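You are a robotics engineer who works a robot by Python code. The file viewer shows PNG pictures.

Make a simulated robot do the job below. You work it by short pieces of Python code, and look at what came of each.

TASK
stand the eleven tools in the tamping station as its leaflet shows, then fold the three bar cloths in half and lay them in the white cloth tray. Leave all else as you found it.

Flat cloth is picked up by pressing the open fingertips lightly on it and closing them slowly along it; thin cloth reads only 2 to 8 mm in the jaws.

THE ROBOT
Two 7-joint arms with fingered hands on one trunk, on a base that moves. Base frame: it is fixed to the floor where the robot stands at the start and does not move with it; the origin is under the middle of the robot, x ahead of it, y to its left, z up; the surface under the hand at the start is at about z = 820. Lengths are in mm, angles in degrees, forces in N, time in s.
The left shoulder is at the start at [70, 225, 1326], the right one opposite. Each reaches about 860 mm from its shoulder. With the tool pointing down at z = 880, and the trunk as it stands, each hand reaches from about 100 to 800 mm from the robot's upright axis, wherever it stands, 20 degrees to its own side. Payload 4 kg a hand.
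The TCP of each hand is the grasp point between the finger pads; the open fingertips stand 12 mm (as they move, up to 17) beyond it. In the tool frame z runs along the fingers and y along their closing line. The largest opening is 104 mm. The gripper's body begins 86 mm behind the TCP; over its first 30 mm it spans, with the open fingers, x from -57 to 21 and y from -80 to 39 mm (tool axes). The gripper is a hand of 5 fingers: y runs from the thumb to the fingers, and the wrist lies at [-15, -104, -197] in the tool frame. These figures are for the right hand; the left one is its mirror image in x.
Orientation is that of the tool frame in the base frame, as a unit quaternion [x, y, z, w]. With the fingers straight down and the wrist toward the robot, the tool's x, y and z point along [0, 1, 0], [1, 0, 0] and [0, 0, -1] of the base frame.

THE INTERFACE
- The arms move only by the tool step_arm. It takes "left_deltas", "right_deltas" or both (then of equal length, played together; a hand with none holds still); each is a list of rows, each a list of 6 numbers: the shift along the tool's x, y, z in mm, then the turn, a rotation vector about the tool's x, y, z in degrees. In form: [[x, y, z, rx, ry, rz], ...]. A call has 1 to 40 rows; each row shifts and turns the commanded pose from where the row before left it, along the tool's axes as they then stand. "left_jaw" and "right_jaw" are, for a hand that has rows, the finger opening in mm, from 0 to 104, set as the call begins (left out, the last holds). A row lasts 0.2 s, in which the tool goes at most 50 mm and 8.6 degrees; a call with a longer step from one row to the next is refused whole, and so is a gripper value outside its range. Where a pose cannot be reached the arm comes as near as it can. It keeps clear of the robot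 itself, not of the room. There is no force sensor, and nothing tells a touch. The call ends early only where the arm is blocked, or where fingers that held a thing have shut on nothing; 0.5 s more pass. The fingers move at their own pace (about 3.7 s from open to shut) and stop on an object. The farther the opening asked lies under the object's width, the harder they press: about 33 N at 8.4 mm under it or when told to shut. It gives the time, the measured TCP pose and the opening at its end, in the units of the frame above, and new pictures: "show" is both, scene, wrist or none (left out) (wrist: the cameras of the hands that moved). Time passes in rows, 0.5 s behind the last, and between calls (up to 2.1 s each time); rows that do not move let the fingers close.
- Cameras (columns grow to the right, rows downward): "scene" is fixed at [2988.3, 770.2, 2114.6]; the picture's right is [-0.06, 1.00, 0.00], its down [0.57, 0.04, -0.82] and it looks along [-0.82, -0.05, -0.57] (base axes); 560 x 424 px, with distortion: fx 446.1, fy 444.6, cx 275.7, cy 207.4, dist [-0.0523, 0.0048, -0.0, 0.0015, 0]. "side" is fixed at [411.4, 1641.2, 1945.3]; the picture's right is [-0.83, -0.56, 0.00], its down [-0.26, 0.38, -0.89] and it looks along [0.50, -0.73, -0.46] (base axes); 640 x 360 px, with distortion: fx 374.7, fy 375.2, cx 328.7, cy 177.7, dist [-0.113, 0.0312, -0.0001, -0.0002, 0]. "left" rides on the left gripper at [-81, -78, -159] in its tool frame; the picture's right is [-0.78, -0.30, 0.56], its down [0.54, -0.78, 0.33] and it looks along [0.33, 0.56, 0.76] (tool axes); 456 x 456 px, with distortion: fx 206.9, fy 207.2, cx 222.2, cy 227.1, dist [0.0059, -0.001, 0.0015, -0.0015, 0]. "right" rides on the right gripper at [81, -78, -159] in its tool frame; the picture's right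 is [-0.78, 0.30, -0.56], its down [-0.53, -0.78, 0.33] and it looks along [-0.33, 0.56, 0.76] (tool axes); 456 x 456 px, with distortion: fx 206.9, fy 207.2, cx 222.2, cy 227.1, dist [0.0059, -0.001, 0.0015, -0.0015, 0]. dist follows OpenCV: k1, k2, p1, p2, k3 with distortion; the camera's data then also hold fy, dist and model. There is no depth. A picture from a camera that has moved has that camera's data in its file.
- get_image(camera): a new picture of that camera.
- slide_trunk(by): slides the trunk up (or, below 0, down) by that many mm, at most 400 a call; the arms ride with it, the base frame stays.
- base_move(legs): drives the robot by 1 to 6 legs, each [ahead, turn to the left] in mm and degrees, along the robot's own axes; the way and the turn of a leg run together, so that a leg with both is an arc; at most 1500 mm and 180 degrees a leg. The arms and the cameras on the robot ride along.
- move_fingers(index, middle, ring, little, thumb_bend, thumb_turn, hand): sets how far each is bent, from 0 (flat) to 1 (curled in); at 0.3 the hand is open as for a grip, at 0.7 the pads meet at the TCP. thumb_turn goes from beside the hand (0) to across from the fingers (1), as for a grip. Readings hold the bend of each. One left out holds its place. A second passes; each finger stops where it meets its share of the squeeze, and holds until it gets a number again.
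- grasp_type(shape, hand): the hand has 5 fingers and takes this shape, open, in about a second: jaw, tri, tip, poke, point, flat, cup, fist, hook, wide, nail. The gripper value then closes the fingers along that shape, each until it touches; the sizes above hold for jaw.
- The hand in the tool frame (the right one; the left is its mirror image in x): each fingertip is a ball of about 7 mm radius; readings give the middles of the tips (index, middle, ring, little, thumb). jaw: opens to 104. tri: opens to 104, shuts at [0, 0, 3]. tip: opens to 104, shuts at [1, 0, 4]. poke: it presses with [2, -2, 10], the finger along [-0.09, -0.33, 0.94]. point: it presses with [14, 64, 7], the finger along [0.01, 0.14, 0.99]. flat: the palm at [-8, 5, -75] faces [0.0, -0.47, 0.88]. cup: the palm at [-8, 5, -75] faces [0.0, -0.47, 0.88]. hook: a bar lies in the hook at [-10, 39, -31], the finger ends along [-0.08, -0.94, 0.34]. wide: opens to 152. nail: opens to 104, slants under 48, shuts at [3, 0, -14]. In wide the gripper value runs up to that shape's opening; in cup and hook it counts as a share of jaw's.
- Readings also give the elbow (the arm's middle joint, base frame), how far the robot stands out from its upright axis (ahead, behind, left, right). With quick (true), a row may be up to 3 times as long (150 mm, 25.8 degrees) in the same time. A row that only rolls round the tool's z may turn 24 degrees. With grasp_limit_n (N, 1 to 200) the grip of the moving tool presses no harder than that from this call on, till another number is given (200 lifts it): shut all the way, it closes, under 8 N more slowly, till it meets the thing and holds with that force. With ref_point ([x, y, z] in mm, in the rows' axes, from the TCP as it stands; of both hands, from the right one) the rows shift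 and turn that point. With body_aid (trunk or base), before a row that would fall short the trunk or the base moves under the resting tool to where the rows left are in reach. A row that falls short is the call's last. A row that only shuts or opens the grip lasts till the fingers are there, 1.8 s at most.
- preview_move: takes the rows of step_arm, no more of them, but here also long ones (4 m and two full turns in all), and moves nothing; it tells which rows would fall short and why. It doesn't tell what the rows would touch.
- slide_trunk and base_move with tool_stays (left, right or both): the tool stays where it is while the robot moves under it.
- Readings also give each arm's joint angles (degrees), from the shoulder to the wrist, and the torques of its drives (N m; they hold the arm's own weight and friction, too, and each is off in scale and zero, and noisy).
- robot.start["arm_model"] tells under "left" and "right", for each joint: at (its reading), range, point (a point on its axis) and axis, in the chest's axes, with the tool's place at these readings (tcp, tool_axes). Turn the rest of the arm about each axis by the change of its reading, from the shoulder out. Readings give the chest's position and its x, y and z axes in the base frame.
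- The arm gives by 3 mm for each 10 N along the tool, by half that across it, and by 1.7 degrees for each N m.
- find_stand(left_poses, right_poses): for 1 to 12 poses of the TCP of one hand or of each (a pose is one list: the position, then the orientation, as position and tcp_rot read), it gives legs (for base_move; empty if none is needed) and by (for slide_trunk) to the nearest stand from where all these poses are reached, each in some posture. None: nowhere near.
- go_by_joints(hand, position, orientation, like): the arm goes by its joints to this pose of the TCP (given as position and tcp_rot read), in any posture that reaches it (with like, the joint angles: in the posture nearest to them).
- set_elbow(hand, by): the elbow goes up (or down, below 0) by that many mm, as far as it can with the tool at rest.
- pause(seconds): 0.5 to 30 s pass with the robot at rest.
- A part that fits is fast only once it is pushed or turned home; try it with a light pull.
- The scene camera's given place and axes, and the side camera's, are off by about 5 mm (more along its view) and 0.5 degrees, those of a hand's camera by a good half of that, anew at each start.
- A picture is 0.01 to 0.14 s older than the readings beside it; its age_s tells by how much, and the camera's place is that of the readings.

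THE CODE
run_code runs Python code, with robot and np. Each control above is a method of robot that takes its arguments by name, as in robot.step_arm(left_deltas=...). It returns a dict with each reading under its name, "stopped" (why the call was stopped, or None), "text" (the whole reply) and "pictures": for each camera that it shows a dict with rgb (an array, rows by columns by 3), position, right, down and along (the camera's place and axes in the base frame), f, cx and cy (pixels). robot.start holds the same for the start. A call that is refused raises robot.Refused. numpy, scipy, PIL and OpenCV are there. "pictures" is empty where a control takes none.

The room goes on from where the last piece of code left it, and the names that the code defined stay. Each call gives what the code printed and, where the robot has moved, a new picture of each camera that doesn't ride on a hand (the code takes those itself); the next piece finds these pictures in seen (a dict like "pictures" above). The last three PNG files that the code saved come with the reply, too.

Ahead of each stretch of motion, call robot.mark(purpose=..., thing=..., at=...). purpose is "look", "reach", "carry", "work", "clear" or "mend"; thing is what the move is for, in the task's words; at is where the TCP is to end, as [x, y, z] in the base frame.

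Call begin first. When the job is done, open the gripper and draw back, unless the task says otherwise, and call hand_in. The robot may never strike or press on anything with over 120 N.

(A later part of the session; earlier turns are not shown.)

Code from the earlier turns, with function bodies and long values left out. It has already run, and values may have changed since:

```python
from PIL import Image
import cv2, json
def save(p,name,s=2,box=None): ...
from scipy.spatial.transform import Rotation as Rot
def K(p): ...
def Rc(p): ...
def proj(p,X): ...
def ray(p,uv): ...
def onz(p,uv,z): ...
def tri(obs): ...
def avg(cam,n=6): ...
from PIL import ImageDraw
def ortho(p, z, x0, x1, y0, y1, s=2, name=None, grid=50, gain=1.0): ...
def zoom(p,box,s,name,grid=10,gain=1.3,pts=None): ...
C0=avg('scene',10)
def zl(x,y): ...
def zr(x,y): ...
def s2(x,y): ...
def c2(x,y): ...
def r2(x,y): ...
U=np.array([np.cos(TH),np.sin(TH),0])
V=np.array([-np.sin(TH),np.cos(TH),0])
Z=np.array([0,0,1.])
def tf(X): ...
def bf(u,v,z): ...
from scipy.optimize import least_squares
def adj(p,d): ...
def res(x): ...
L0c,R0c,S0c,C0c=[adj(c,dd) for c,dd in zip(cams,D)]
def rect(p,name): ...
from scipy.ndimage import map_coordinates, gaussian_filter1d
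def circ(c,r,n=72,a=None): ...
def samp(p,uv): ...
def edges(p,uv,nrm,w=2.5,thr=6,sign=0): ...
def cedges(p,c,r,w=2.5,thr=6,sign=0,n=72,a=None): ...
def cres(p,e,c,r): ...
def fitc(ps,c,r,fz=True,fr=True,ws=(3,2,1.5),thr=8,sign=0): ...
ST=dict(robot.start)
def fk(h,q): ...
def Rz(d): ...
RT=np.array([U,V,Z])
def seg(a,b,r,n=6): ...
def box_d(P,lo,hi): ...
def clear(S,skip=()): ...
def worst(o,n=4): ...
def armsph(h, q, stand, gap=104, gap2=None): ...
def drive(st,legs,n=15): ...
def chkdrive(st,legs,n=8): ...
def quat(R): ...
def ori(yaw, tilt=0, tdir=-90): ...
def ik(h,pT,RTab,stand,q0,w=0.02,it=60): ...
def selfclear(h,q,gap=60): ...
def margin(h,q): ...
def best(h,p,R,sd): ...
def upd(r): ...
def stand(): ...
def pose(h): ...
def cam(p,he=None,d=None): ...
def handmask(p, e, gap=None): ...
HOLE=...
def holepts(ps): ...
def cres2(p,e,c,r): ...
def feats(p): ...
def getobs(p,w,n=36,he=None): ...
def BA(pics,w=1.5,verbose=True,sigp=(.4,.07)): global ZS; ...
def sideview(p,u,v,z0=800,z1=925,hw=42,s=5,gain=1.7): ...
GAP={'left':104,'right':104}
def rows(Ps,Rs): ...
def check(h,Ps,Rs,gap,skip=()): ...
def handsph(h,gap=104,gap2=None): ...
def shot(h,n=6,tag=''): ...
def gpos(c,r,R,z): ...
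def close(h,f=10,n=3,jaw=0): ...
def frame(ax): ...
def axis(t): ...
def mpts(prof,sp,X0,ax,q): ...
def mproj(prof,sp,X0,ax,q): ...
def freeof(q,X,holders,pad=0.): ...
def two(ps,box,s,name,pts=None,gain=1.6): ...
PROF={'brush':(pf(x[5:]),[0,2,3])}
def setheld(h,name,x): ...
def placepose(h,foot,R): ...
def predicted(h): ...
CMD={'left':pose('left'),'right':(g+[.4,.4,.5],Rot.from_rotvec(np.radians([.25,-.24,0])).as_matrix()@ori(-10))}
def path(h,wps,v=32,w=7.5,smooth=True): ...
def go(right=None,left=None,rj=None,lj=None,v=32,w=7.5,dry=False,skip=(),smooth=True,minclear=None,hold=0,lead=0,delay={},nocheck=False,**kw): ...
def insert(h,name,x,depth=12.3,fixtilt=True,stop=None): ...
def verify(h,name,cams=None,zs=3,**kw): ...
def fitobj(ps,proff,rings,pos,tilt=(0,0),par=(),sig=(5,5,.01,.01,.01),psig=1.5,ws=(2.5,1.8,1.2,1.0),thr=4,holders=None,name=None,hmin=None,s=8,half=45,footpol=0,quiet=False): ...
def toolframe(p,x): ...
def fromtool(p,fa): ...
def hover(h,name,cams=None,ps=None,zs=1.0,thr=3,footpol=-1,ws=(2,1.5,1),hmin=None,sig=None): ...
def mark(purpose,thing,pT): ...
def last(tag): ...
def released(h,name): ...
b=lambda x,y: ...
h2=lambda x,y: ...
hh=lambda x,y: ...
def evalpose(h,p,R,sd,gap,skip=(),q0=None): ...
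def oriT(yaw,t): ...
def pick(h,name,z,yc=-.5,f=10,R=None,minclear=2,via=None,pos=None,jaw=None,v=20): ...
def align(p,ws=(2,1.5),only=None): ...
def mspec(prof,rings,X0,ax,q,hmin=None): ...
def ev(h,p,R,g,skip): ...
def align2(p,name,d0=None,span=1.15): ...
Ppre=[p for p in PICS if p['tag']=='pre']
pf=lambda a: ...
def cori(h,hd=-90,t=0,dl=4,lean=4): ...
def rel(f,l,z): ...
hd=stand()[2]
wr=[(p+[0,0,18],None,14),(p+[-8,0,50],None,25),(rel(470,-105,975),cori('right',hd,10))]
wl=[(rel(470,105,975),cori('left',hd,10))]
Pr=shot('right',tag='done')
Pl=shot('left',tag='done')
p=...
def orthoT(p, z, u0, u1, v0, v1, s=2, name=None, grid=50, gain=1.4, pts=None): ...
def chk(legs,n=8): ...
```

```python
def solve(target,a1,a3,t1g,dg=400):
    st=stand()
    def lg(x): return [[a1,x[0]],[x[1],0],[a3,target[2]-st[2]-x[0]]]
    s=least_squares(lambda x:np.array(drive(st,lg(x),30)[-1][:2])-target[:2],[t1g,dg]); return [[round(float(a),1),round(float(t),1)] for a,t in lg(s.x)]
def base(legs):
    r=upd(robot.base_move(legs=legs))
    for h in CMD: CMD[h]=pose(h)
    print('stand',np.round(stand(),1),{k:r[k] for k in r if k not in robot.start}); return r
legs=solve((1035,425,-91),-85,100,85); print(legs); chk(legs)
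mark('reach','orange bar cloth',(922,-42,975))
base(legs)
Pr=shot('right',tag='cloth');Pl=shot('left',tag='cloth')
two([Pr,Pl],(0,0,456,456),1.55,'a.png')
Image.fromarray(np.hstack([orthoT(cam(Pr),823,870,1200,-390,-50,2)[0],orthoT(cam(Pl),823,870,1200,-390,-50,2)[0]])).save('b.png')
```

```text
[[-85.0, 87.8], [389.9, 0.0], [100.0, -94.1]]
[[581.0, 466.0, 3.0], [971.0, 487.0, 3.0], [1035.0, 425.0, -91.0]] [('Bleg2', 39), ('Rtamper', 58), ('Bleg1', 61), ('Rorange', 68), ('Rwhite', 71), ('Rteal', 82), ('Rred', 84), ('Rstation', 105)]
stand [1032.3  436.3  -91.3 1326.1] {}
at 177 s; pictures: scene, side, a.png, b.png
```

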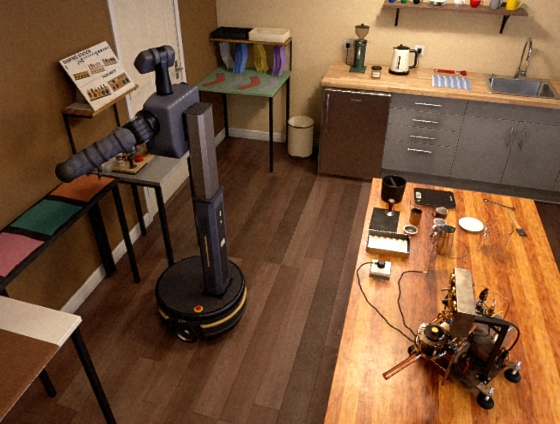

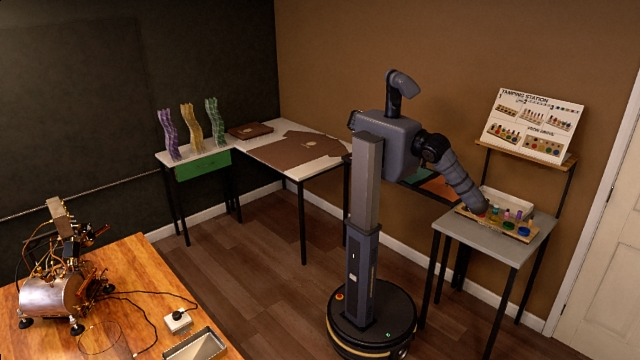

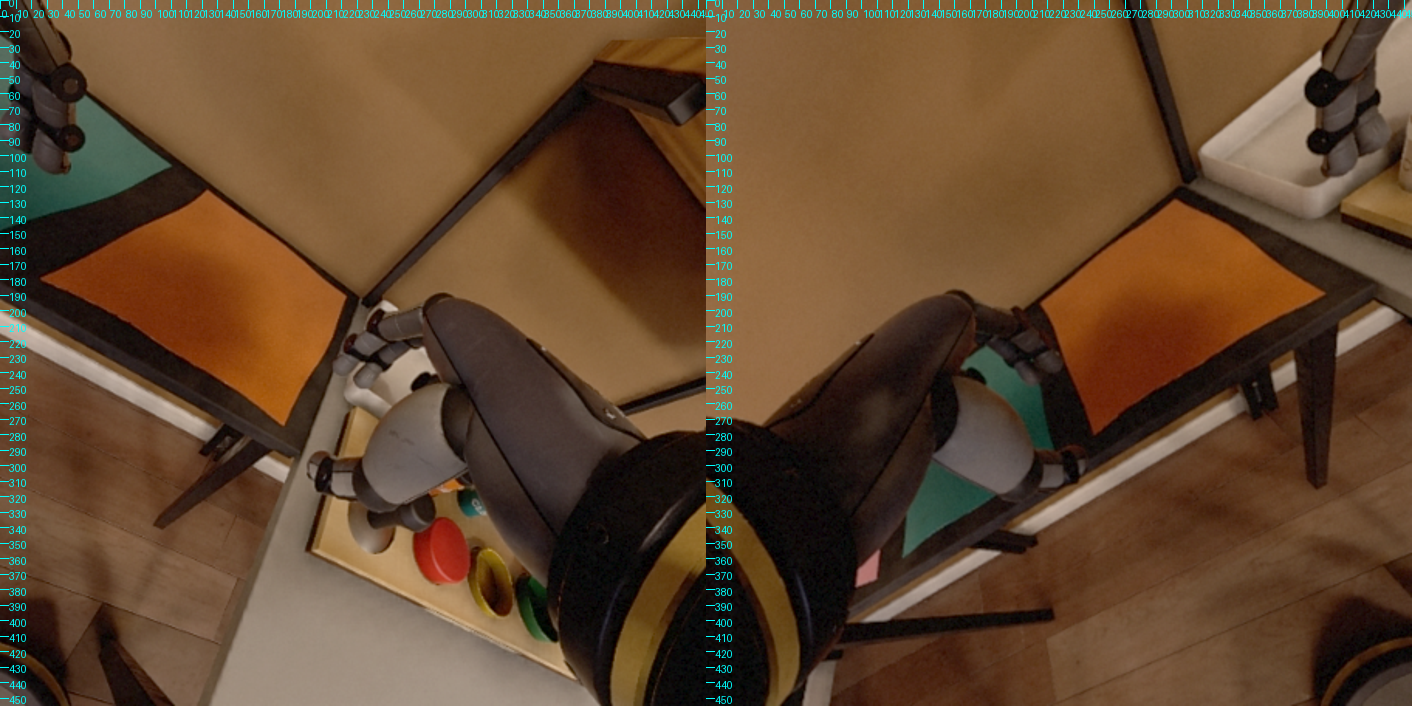

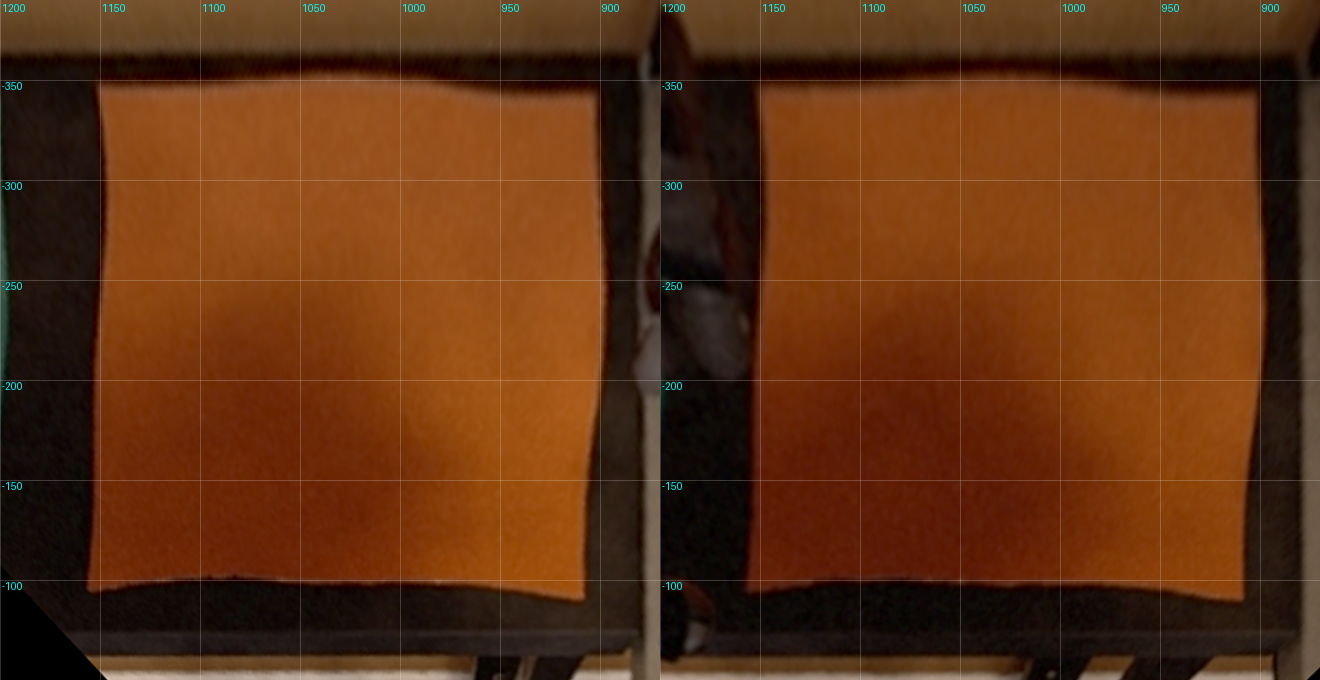

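```python
def clothmask(raw,col):
    hsv=cv2.cvtColor(raw,cv2.COLOR_RGB2HSV).astype(int); H,S,Vv=hsv[...,0],hsv[...,1],hsv[...,2]; r,g,b=[raw[...,i].astype(int) for i in range(3)]
    if col=='orange': return (r>2.0*g)&(r>38)
    if col=='green': return (g>=r*.93)&(g>25)&(g>b)
    if col=='pink': return (r>1.35*g)&(r>55)&(b>.75*g)
def outline(p,z,uc,col,s=2):
    u0,u1,v0,v1=uc-145,uc+145,-362,-75
    raw=orthoT(p,z,u0,u1,v0,v1,s)[1].astype(float); ch={'orange':raw[...,0]-raw[...,2],'green':raw[...,1],'pink':raw[...,0]}[col]
    us=u1-np.arange(raw.shape[1])/s; vs=v0+np.arange(raw.shape[0])/s; G0=gaussian_filter1d(gaussian_filter1d(ch,6,axis=1),2,axis=0,order=1); G1=gaussian_filter1d(gaussian_filter1d(ch,6,axis=0),2,axis=1,order=1)
    o={}
    for du in(-115,-100,0,100,115):
        j=np.abs(us-uc-du).argmin(); o['u%+d'%du]=(vs[G0[:70,j].argmax()],vs[-80+G0[-80:,j].argmin()])
    for v in(-330,-222,-115):
        i=np.abs(vs-v).argmin(); o['v%d'%v]=(us[-80+G1[i,-80:].argmin()],us[G1[i,:80].argmax()])
    return o
for p in(Pr,Pl,Ppre[1],Ppre[0]): print({k:tuple(map(float,v)) for k,v in outline(cam(p),823,1026,'orange').items()}, (RT@p['position']).round())
```

```text
{'u-115': (-344.5, -90.5), 'u-100': (-344.5, -92.5), 'u+0': (-354.5, -98.5), 'u+100': (-348.5, -99.0), 'u+115': (-348.5, -96.5), 'v-330': (902.0, 1149.5), 'v-222': (898.0, 1151.5), 'v-115': (908.5, 1155.0)} [ 983.   77. 1120.]
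{'u-115': (-344.0, -90.0), 'u-100': (-344.0, -91.5), 'u+0': (-354.0, -97.0), 'u+100': (-348.5, -98.0), 'u+115': (-348.5, -95.5), 'v-330': (901.5, 1150.0), 'v-222': (898.5, 1152.0), 'v-115': (908.5, 1155.5)} [1066.   76. 1121.]
{'u-115': (-345.0, -89.5), 'u-100': (-344.5, -91.5), 'u+0': (-351.5, -96.0), 'u+100': (-349.0, -95.0), 'u+115': (-348.5, -93.0), 'v-330': (902.0, 1148.0), 'v-222': (896.0, 1149.0), 'v-115': (905.0, 1153.5)} [ 609.  192. 1083.]
{'u-115': (-354.0, -87.0), 'u-100': (-327.5, -90.5), 'u+0': (-352.5, -93.5), 'u+100': (-348.5, -92.5), 'u+115': (-345.5, -88.5), 'v-330': (900.5, 1149.5), 'v-222': (907.5, 1149.5), 'v-115': (909.5, 1152.0)} [ 549.  220. 1089.]
at 177 s; pictures: none, as the robot has not moved
```

```python
def both(pr,pl,t,hd,dl=4,lean=4,v=None):
    a=(np.array(pr,float),cori('right',hd,t,dl,lean)); b=(np.array(pl,float),cori('left',hd,t,dl,lean)); return a,b
def go2(W,n_list,**kw):
    # W: list of (right pose,left pose); n_list: rows per segment -> both hands stay in step
    wr=[];wl=[]; pr,pl=CMD['right'][0],CMD['left'][0]
    for (a,b),n in zip(W,n_list):
        wr.append((a[0],a[1],max(np.linalg.norm(a[0]-pr),1e-6)/n)); wl.append((b[0],b[1],max(np.linalg.norm(b[0]-pl),1e-6)/n)); pr,pl=a[0],b[0]
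    return go(right=wr,left=wl,w=8.4,**kw)
gr=np.array([923.5,-218.2]); gl=np.array([1126.5,-223.4]); hd=np.degrees(np.arctan2(*(gl-gr)[::-1]))-90; print(hd)
W=[both([*(gr+[0,25]),900],[*(gl+[0,25]),900],3,hd),both([*gr,845],[*gl,845],1.5,hd),both([*gr,832.0],[*gl,831.4],1.5,hd)]
mark('reach','orange bar cloth',W[-1][0][0])
tq0={h:np.array(ST[h+'_joint torques']) for h in CMD}
go2(W,[6,3,4],skip=('bench',),minclear=5)
for h in CMD: print(h,ST[h+'_fingertips'],ST[h+'_joint torques'])
Pr=shot('right',tag='cloth');Pl=shot('left',tag='cloth')
two([Pr,Pl],[(110,150,330,370),(116,150,336,370)],3.2,'a.png')
```

```text
-91.46735425306193
right rows 15 margin 19 ikerr 0.0 q [41.0, 14.0, -55.0, 60.0, 19.0, -47.0, 42.0] [('trayFar', 19, 15), ('table', 31, 15), ('trayF', 46, 15), ('white', 67, 15), ('station', 69, 15)]
left rows 15 margin 19 ikerr 0.0 q [63.0, 21.0, -100.0, 61.0, 35.0, -35.0, 71.0] [('wall', 86, 12), ('shelf', 203, 7), ('brk2', 204, 7), ('trayF', 225, 15), ('trayFar', 225, 15)]
right at [ 923.6 -217.6  833.6] err [0.1 0.6 1.6] rot err [-0.09  0.15 -0.12] gap 47.9 q [41.0, 14.0, -54.0, 60.0, 18.0, -47.0, 42.0] chest z 1326.7
left at [1126.5 -223.3  833.6] err [0.  0.1 2.2] rot err [-0.24  0.11 -0.1 ] gap 47.5 q [62.0, 21.0, -98.0, 61.0, 34.0, -36.0, 71.0] chest z 1326.7
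left [[-8.2, 30.1, 3.9], [8.9, 31.7, 3.0], [24.9, -6.6, -55.0], [35.9, -8.1, -60.9], [0.3, -32.0, 2.6]] [15.84, 0.59, 4.83, -0.01, -0.19, 0.26, -0.08]
right [[8.7, 30.0, 4.4], [-9.2, 30.9, 3.7], [-25.5, -7.2, -55.6], [-36.2, -8.2, -62.5], [-0.6, -31.8, 3.2]] [14.94, -0.77, 3.94, 4.67, -0.18, 0.6, -0.02]
at 180 s; pictures: scene, side, a.png
```

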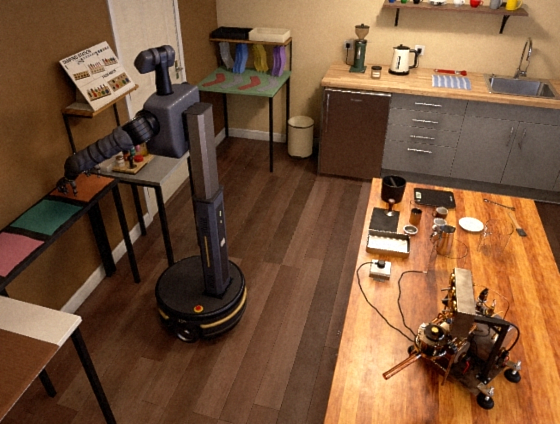

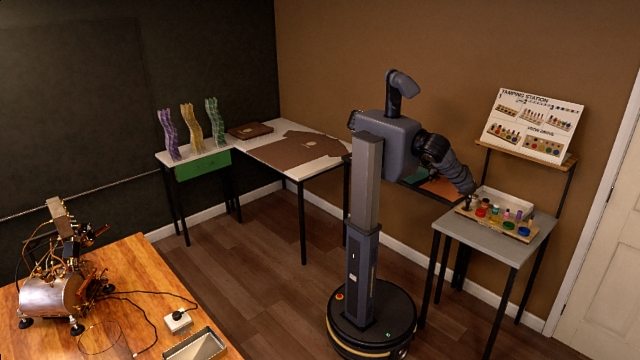

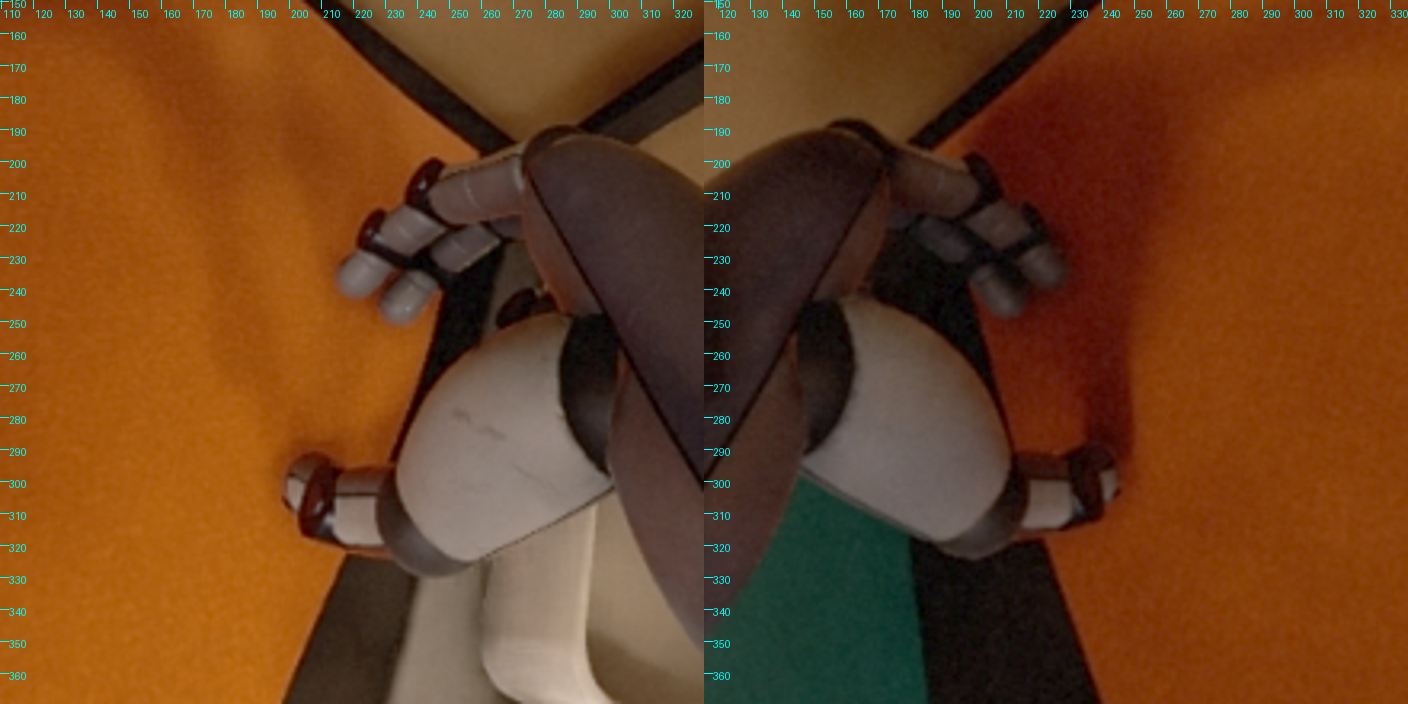

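```python
mark('work','orange bar cloth',CMD['right'][0])
r=upd(robot.step_arm(right_deltas=[[0.]*6]*9,left_deltas=[[0.]*6]*9,right_jaw=0,left_jaw=0,grasp_limit_n=15))
for h in CMD: GAP[h]=0; print(h,ST[h+'_finger_gap'],ST[h+'_fingertips'],pose(h)[0].round(1))
Pr=shot('right',tag='cloth');Pl=shot('left',tag='cloth')
two([Pr,Pl],(0,0,456,456),1.55,'a.png')
two([Pr,Pl],[(130,190,290,350),(156,190,316,350)],4.4,'b.png')
```

```text
STOPPED: stopped in row 4 (left hand): the held thing left the tool; the commanded pose is now the measured one
left 0.0 [[-9.4, 0.8, 4.0], [7.8, 0.2, 4.7], [24.9, -6.6, -55.0], [36.1, -8.7, -62.2], [-0.7, -7.6, 5.1]] [1127.1 -222.5  833.8]
right 0.0 [[9.7, 2.0, 4.3], [-6.9, 2.2, 4.5], [-24.8, -5.8, -65.4], [-37.2, -6.2, -69.8], [1.9, -11.0, 3.4]] [ 924.1 -218.6  837.2]
at 184 s; pictures: scene, side, a.png, b.png
```

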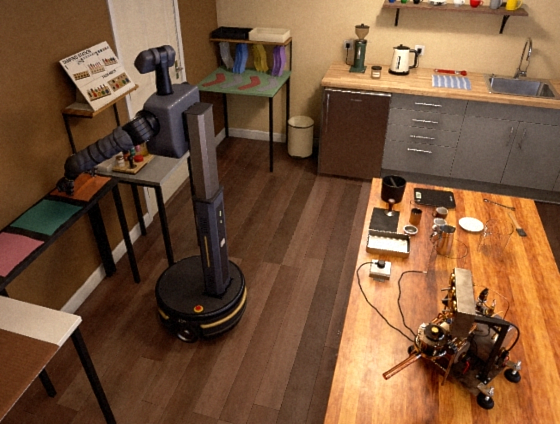

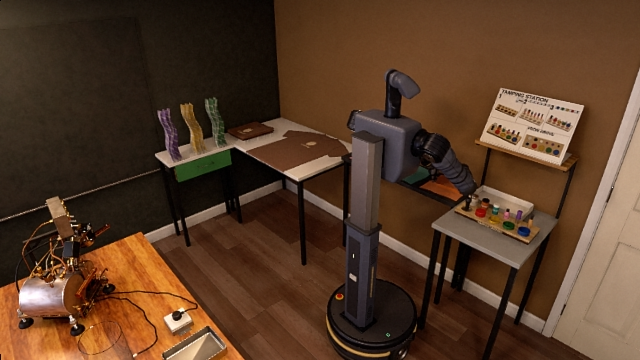

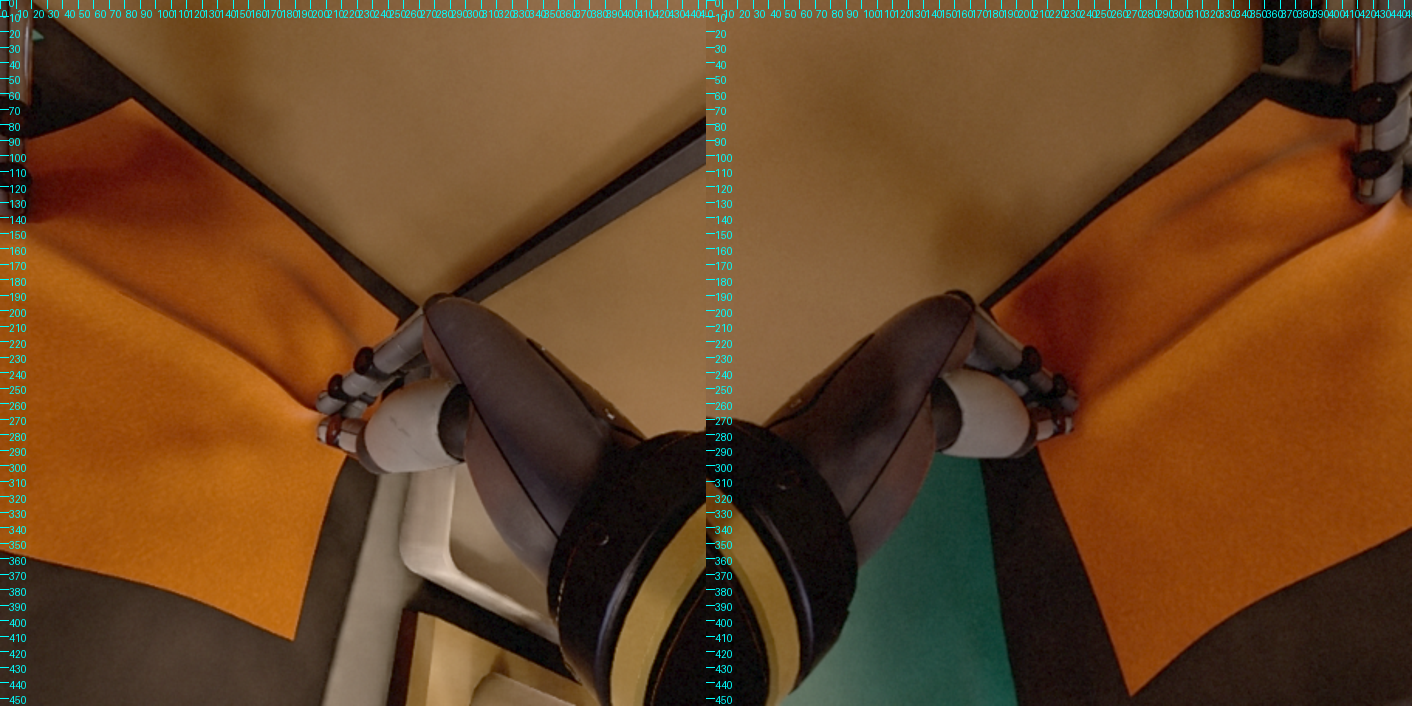

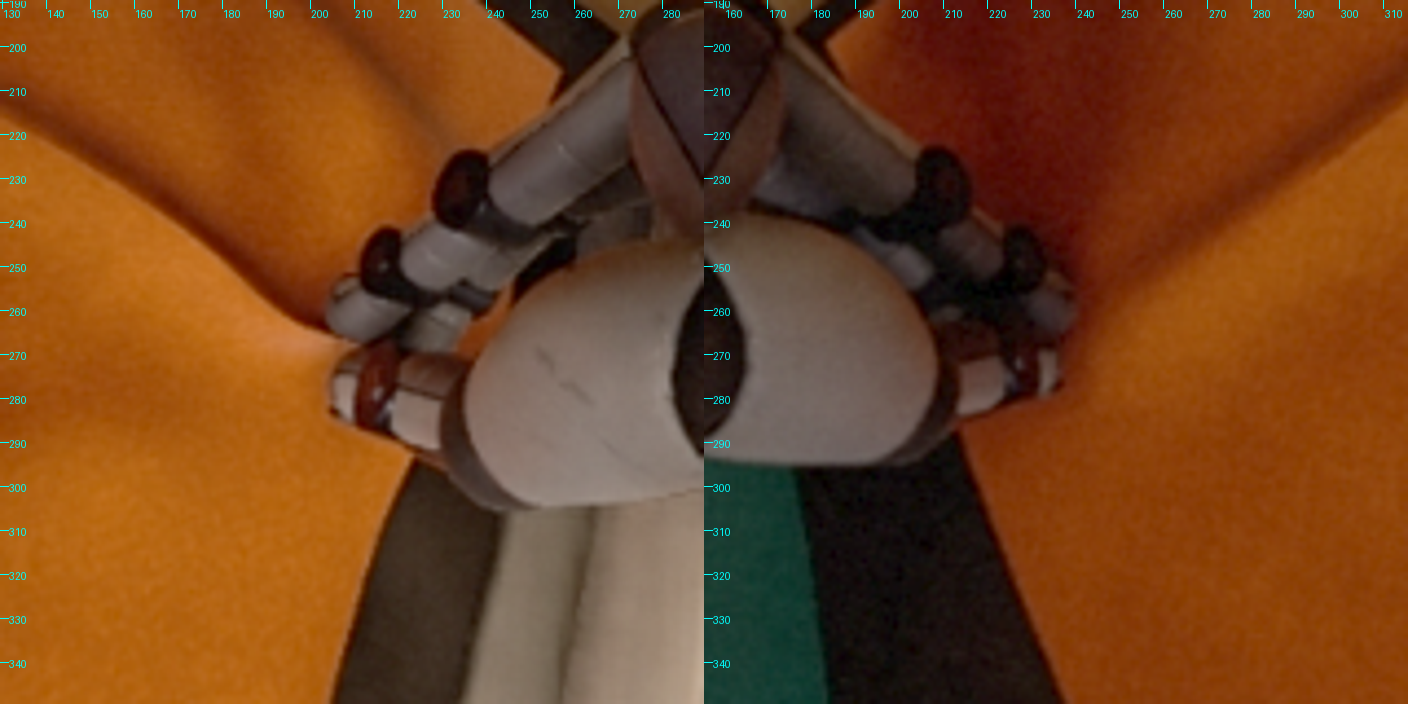

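```python
for h in CMD: CMD[h]=pose(h)
Image.fromarray(np.hstack([orthoT(cam(Pr),823,870,1200,-390,-50,2)[0],orthoT(cam(Pl),823,870,1200,-390,-50,2)[0]])).save('b.png')
for p in(Pr,Pl): print({k:tuple(map(float,v)) for k,v in outline(cam(p),823,1026,'orange').items()})
two([Pr,Pl],[(0,60,110,210),(346,40,456,190)],6,'a.png',gain=2)
print(ST['right_bend'],ST['left_bend'],ST['right_joint torques'],ST['left_joint torques'])
```

```text
{'u-115': (-334.0, -115.0), 'u-100': (-334.5, -115.0), 'u+0': (-350.0, -115.0), 'u+100': (-347.0, -115.0), 'u+115': (-347.5, -115.0), 'v-330': (899.5, 1145.0), 'v-222': (902.0, 1131.5), 'v-115': (902.0, 1171.0)}
{'u-115': (-333.0, -115.0), 'u-100': (-333.5, -115.0), 'u+0': (-349.0, -112.0), 'u+100': (-346.5, -104.5), 'u+115': (-347.0, -101.0), 'v-330': (901.0, 1145.5), 'v-222': (921.0, 1147.0), 'v-115': (921.0, 1148.5)}
[0.7, 0.71, 1.0, 1.0, 0.7, 1.0] [0.7, 0.71, 0.95, 0.96, 0.7, 1.0] [13.56, -0.36, 3.59, 4.16, -0.24, 0.31, -0.04] [16.63, 0.7, 5.11, -0.56, -0.51, 0.27, -0.05]
at 184 s; pictures: b.png, a.png
```

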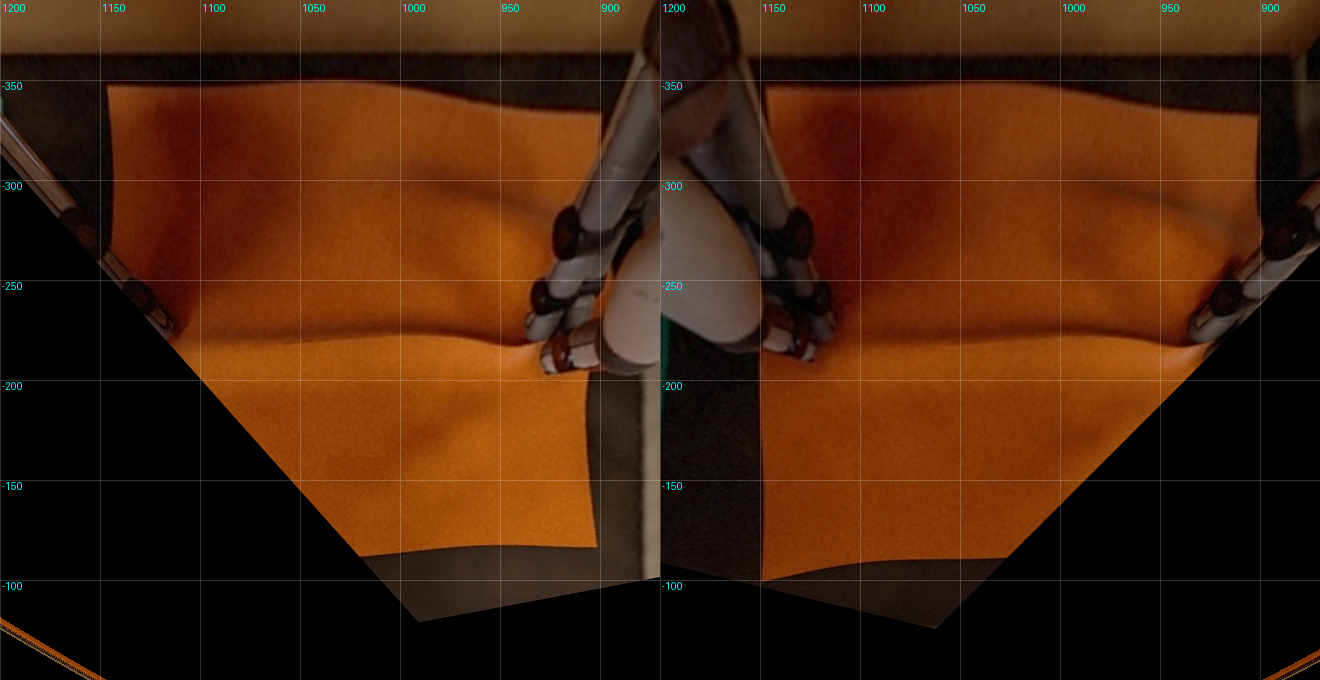

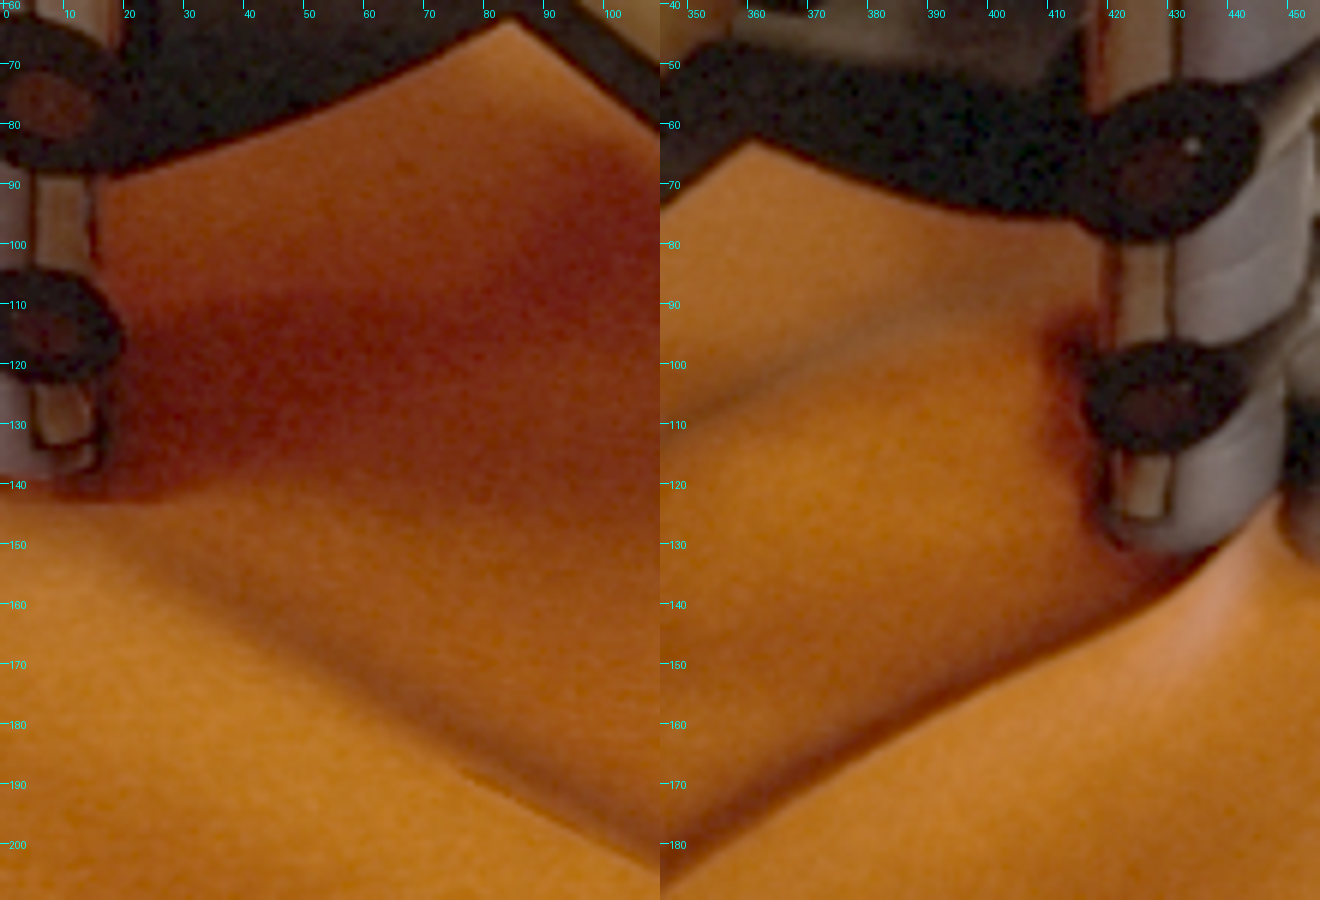

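```python
W=[both([923.5,-222,838.5],[1126.5,-224,837],1.0,hd),both([923.5,-224,848],[1126.5,-225,848],1.0,hd)]
mark('mend','orange bar cloth',W[-1][0][0])
go2(W,[3,4],skip=('bench',),minclear=3,rj=84,lj=84,hold=7,grasp_limit_n=15)
Pr=shot('right',tag='cloth');Pl=shot('left',tag='cloth')
def view2(uc,name='b.png',z=823,v0=-390,v1=-50,hw=165): Image.fromarray(np.hstack([orthoT(cam(Pr),z,uc-hw,uc+hw,v0,v1,2,gain=1.7)[0],orthoT(cam(Pl),z,uc-hw,uc+hw,v0,v1,2,gain=1.7)[0]])).save(name)
view2(1035); two([Pr,Pl],(0,0,456,456),1.55,'a.png')
for h in CMD: print(h,ST[h+'_fingertips'])
```

```text
right rows 9 margin 33 ikerr 0.0 q [43.0, 14.0, -54.0, 61.0, 20.0, -49.0, 41.0] [('trayFar', 22, 3), ('table', 34, 3), ('trayF', 49, 0), ('station', 66, 0), ('white', 71, 0)]
left rows 9 margin 34 ikerr 0.0 q [64.0, 22.0, -98.0, 63.0, 37.0, -37.0, 69.0] [('wall', 76, 9), ('brk2', 218, 9), ('shelf', 224, 9), ('trayF', 227, 0), ('trayFar', 227, 0)]
right at [ 923.1 -224.8  846.1] err [-0.4 -0.8 -1.9] rot err [ 0.25 -0.07 -0.09] gap 83.5 q [43.0, 14.0, -54.0, 60.0, 21.0, -49.0, 40.0] chest z 1326.6
left at [1126.  -225.8  846.5] err [-0.5 -0.8 -1.5] rot err [-0.28  0.15 -0.  ] gap 84.2 q [63.0, 22.0, -98.0, 63.0, 36.0, -37.0, 69.0] chest z 1326.6
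left [[-8.9, 49.1, 3.8], [9.3, 49.1, 4.4], [24.9, -6.6, -55.0], [36.1, -8.7, -62.2], [0.4, -50.0, 2.9]]
right [[9.4, 49.4, 4.2], [-9.3, 49.1, 4.2], [-25.0, -6.9, -56.8], [-37.5, -9.0, -62.1], [-0.1, -50.1, 3.7]]
at 187 s; pictures: scene, side, b.png, a.png
```

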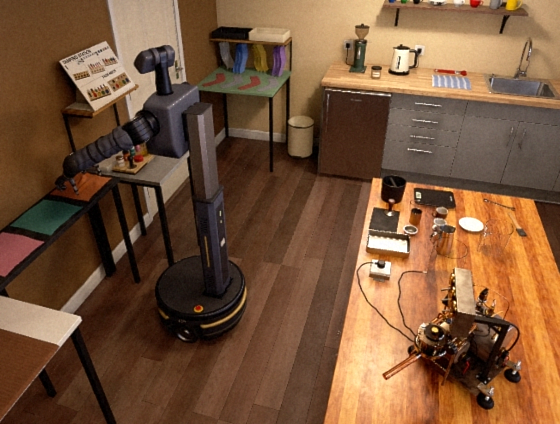

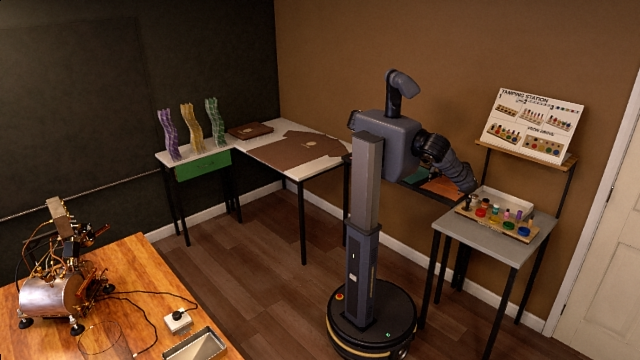

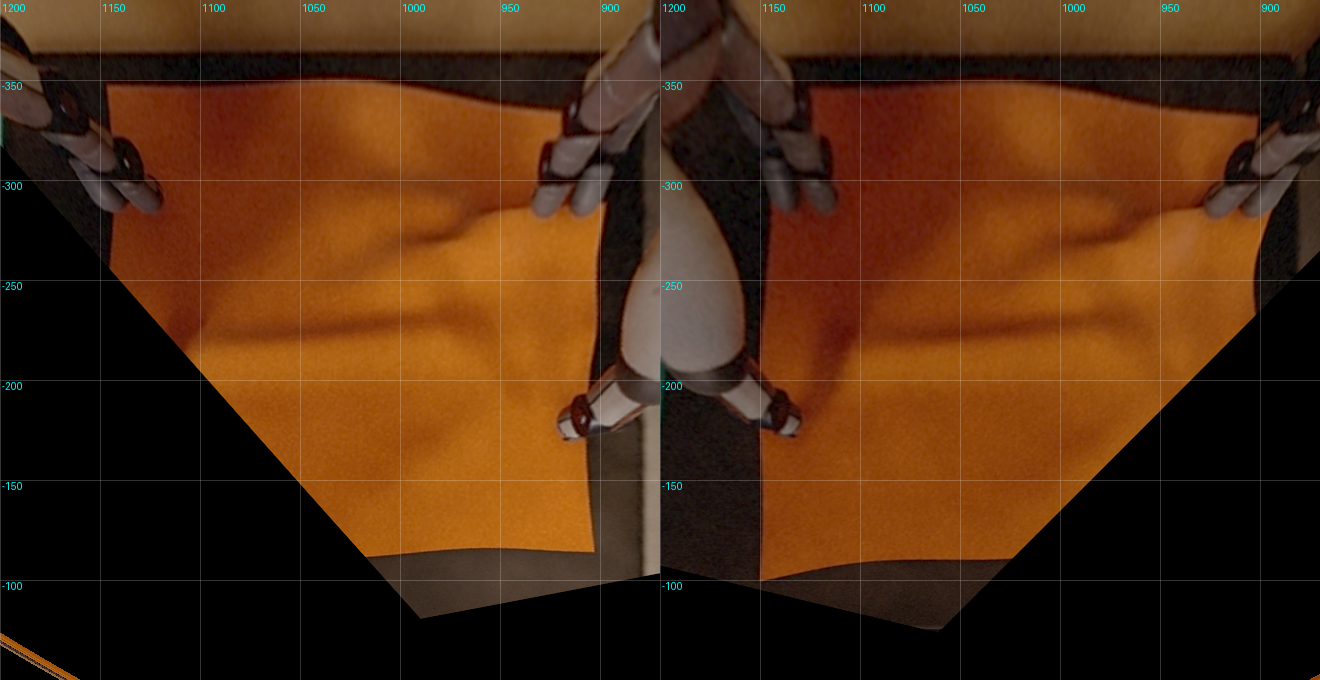

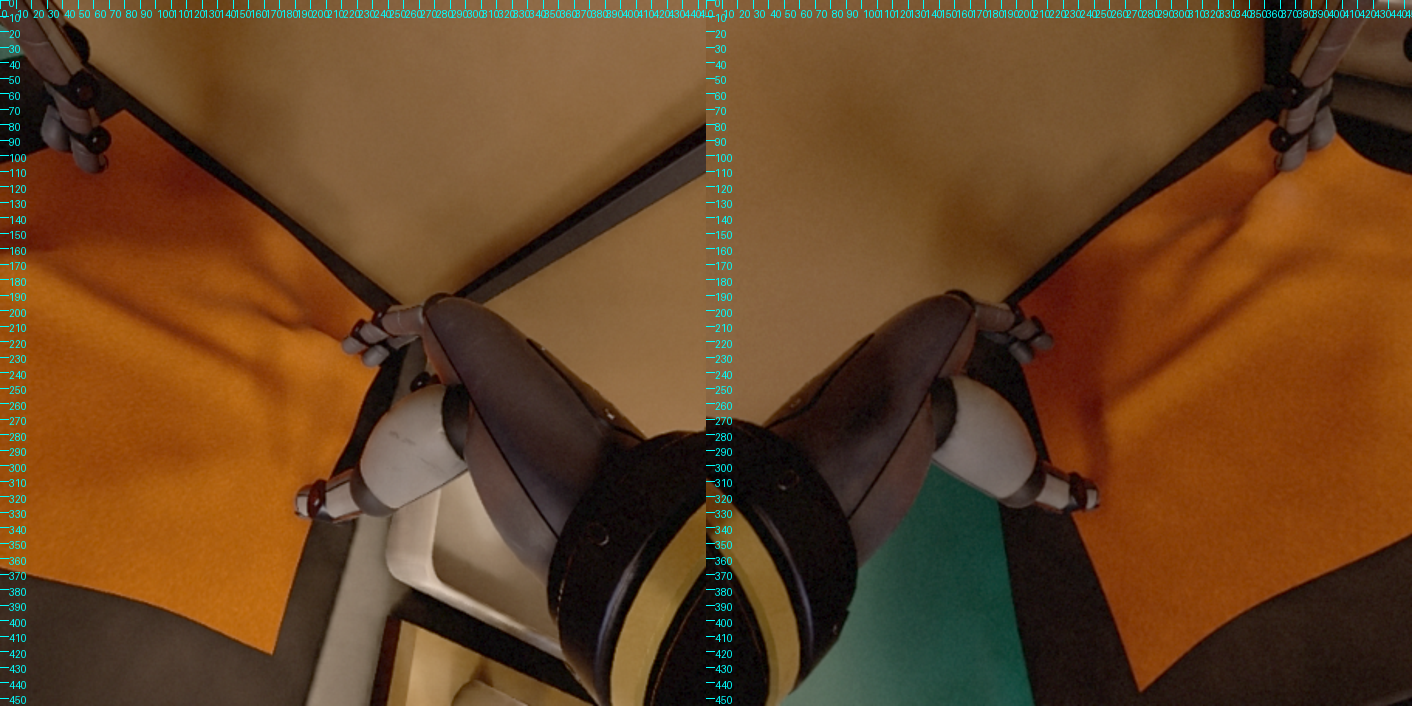

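```python
gr=np.array([926,-226.5]); gl=np.array([1126,-225.7]); hd=-90
W=[both([*gr,838],[*gl,838],1.0,hd),both([*gr,831.0],[*gl,830.3],1.0,hd)]
mark('mend','orange bar cloth',W[-1][0][0])
go2(W,[2,3],skip=('bench',),minclear=3,smooth=False)
def fingers(j,n=3,f=15,hands=('right','left')):
    kw={}
    for h in hands: kw[h+'_deltas']=[[0.]*6]*n; kw[h+'_jaw']=j
    r=upd(robot.step_arm(grasp_limit_n=f,**kw))
    for h in hands:
        GAP[h]=j; t=np.array(ST[h+'_fingertips']); print(h,'gap',ST[h+'_finger_gap'],t[[0,1,4]].tolist(),pose(h)[0].round(1),'t',ST['time'])
        if r['stopped']: CMD[h]=pose(h)
fingers(62,1)
Pr=shot('right',tag='cloth');Pl=shot('left',tag='cloth'); view2(1035)
```

```text
right rows 5 margin 31 ikerr 0.0 q [43.0, 13.0, -54.0, 56.0, 21.0, -45.0, 39.0] [('trayFar', 21, 5), ('table', 35, 5), ('trayF', 52, 5), ('station', 68, 5), ('post2', 70, 2)]
left rows 5 margin 33 ikerr 0.0 q [62.0, 20.0, -98.0, 59.0, 35.0, -36.0, 71.0] [('wall', 76, 2), ('brk2', 218, 0), ('trayF', 222, 5), ('trayFar', 222, 5), ('shelf', 224, 0)]
right at [ 925.5 -227.9  833.2] err [-0.5 -1.4  2.2] rot err [-0.23 -0.24 -0.2 ] gap 83.2 q [43.0, 13.0, -54.0, 56.0, 21.0, -45.0, 38.0] chest z 1326.8
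left at [1125.5 -226.3  832.2] err [-0.5 -0.6  1.9] rot err [-0.24  0.27 -0.19] gap 84.2 q [62.0, 20.0, -97.0, 59.0, 35.0, -36.0, 70.0] chest z 1326.8
STOPPED: stopped in row 1 (left hand): the held thing left the tool; the commanded pose is now the measured one
right gap 33.3 [[9.1, 23.4, 4.1], [-9.3, 23.6, 3.0], [-0.1, -21.6, 2.5]] [ 925.8 -228.7  832.6] t 189.9
left gap 67.7 [[-8.7, 37.9, 3.7], [8.7, 38.5, 3.7], [-0.4, -47.5, 1.7]] [1125.2 -228.4  832.6] t 189.9
at 190 s; pictures: scene, side, b.png
```

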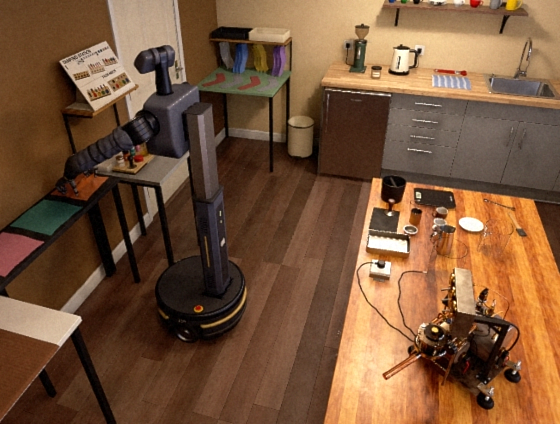

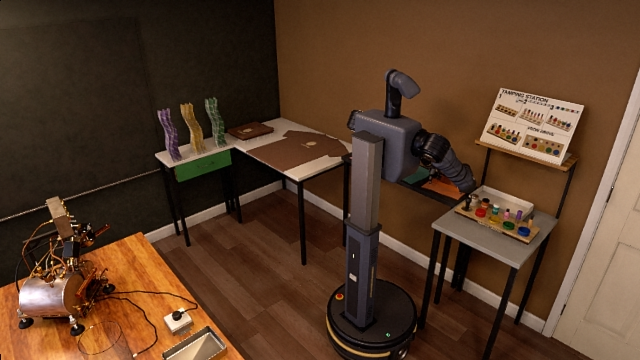

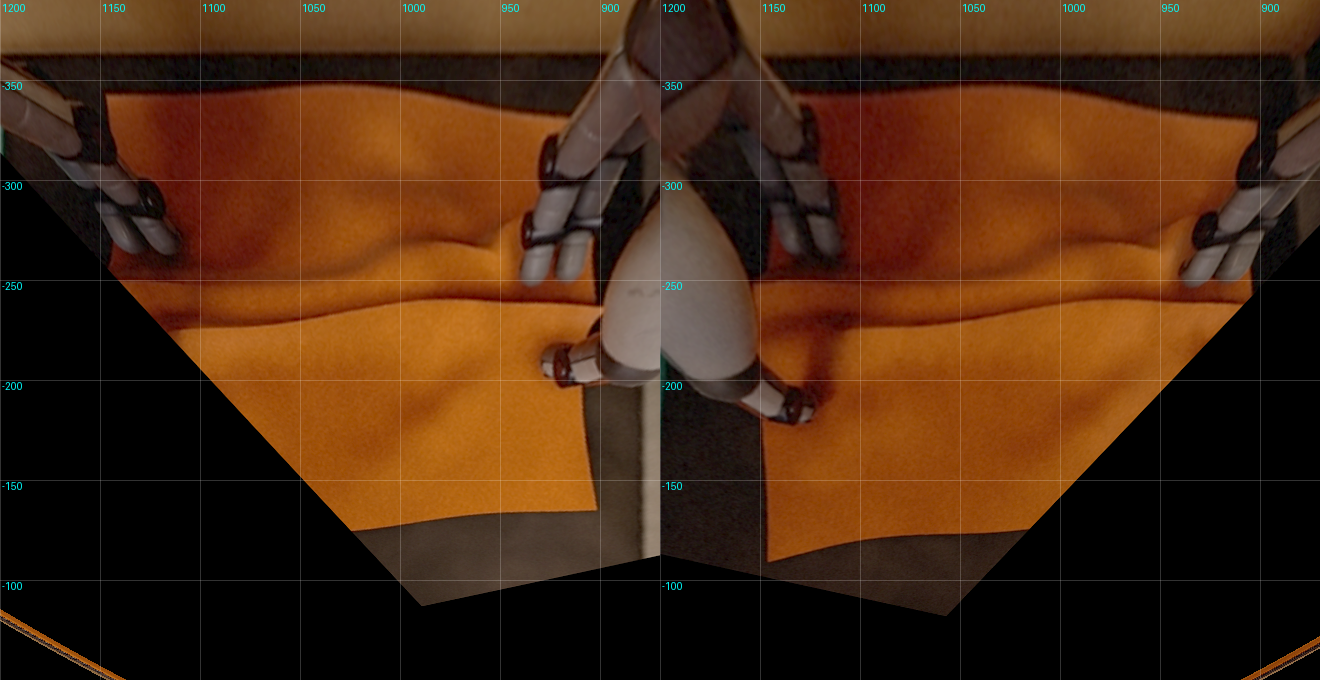

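```python
two([Pr,Pl],[(120,140,300,400),(276,40,456,300)],3.9,'a.png',gain=1.8)
two([Pl,Pr],[(150,150,330,410),(0,40,180,300)],3.9,'c.png',gain=1.8)
for h in CMD: print(h,ST[h+'_bend'],ST[h+'_joint torques'],CMD[h][0].round(1))
```

```text
left [0.46, 0.47, 0.95, 0.96, 0.4, 1.0] [16.8, 1.37, 5.74, 0.55, -0.42, 0.32, 0.0] [1125.2 -228.4  832.6]
right [0.57, 0.57, 1.0, 1.0, 0.58, 1.0] [13.79, 0.06, 3.39, 4.43, -0.12, 0.37, -0.03] [ 925.8 -228.7  832.6]
at 190 s; pictures: a.png, c.png
```

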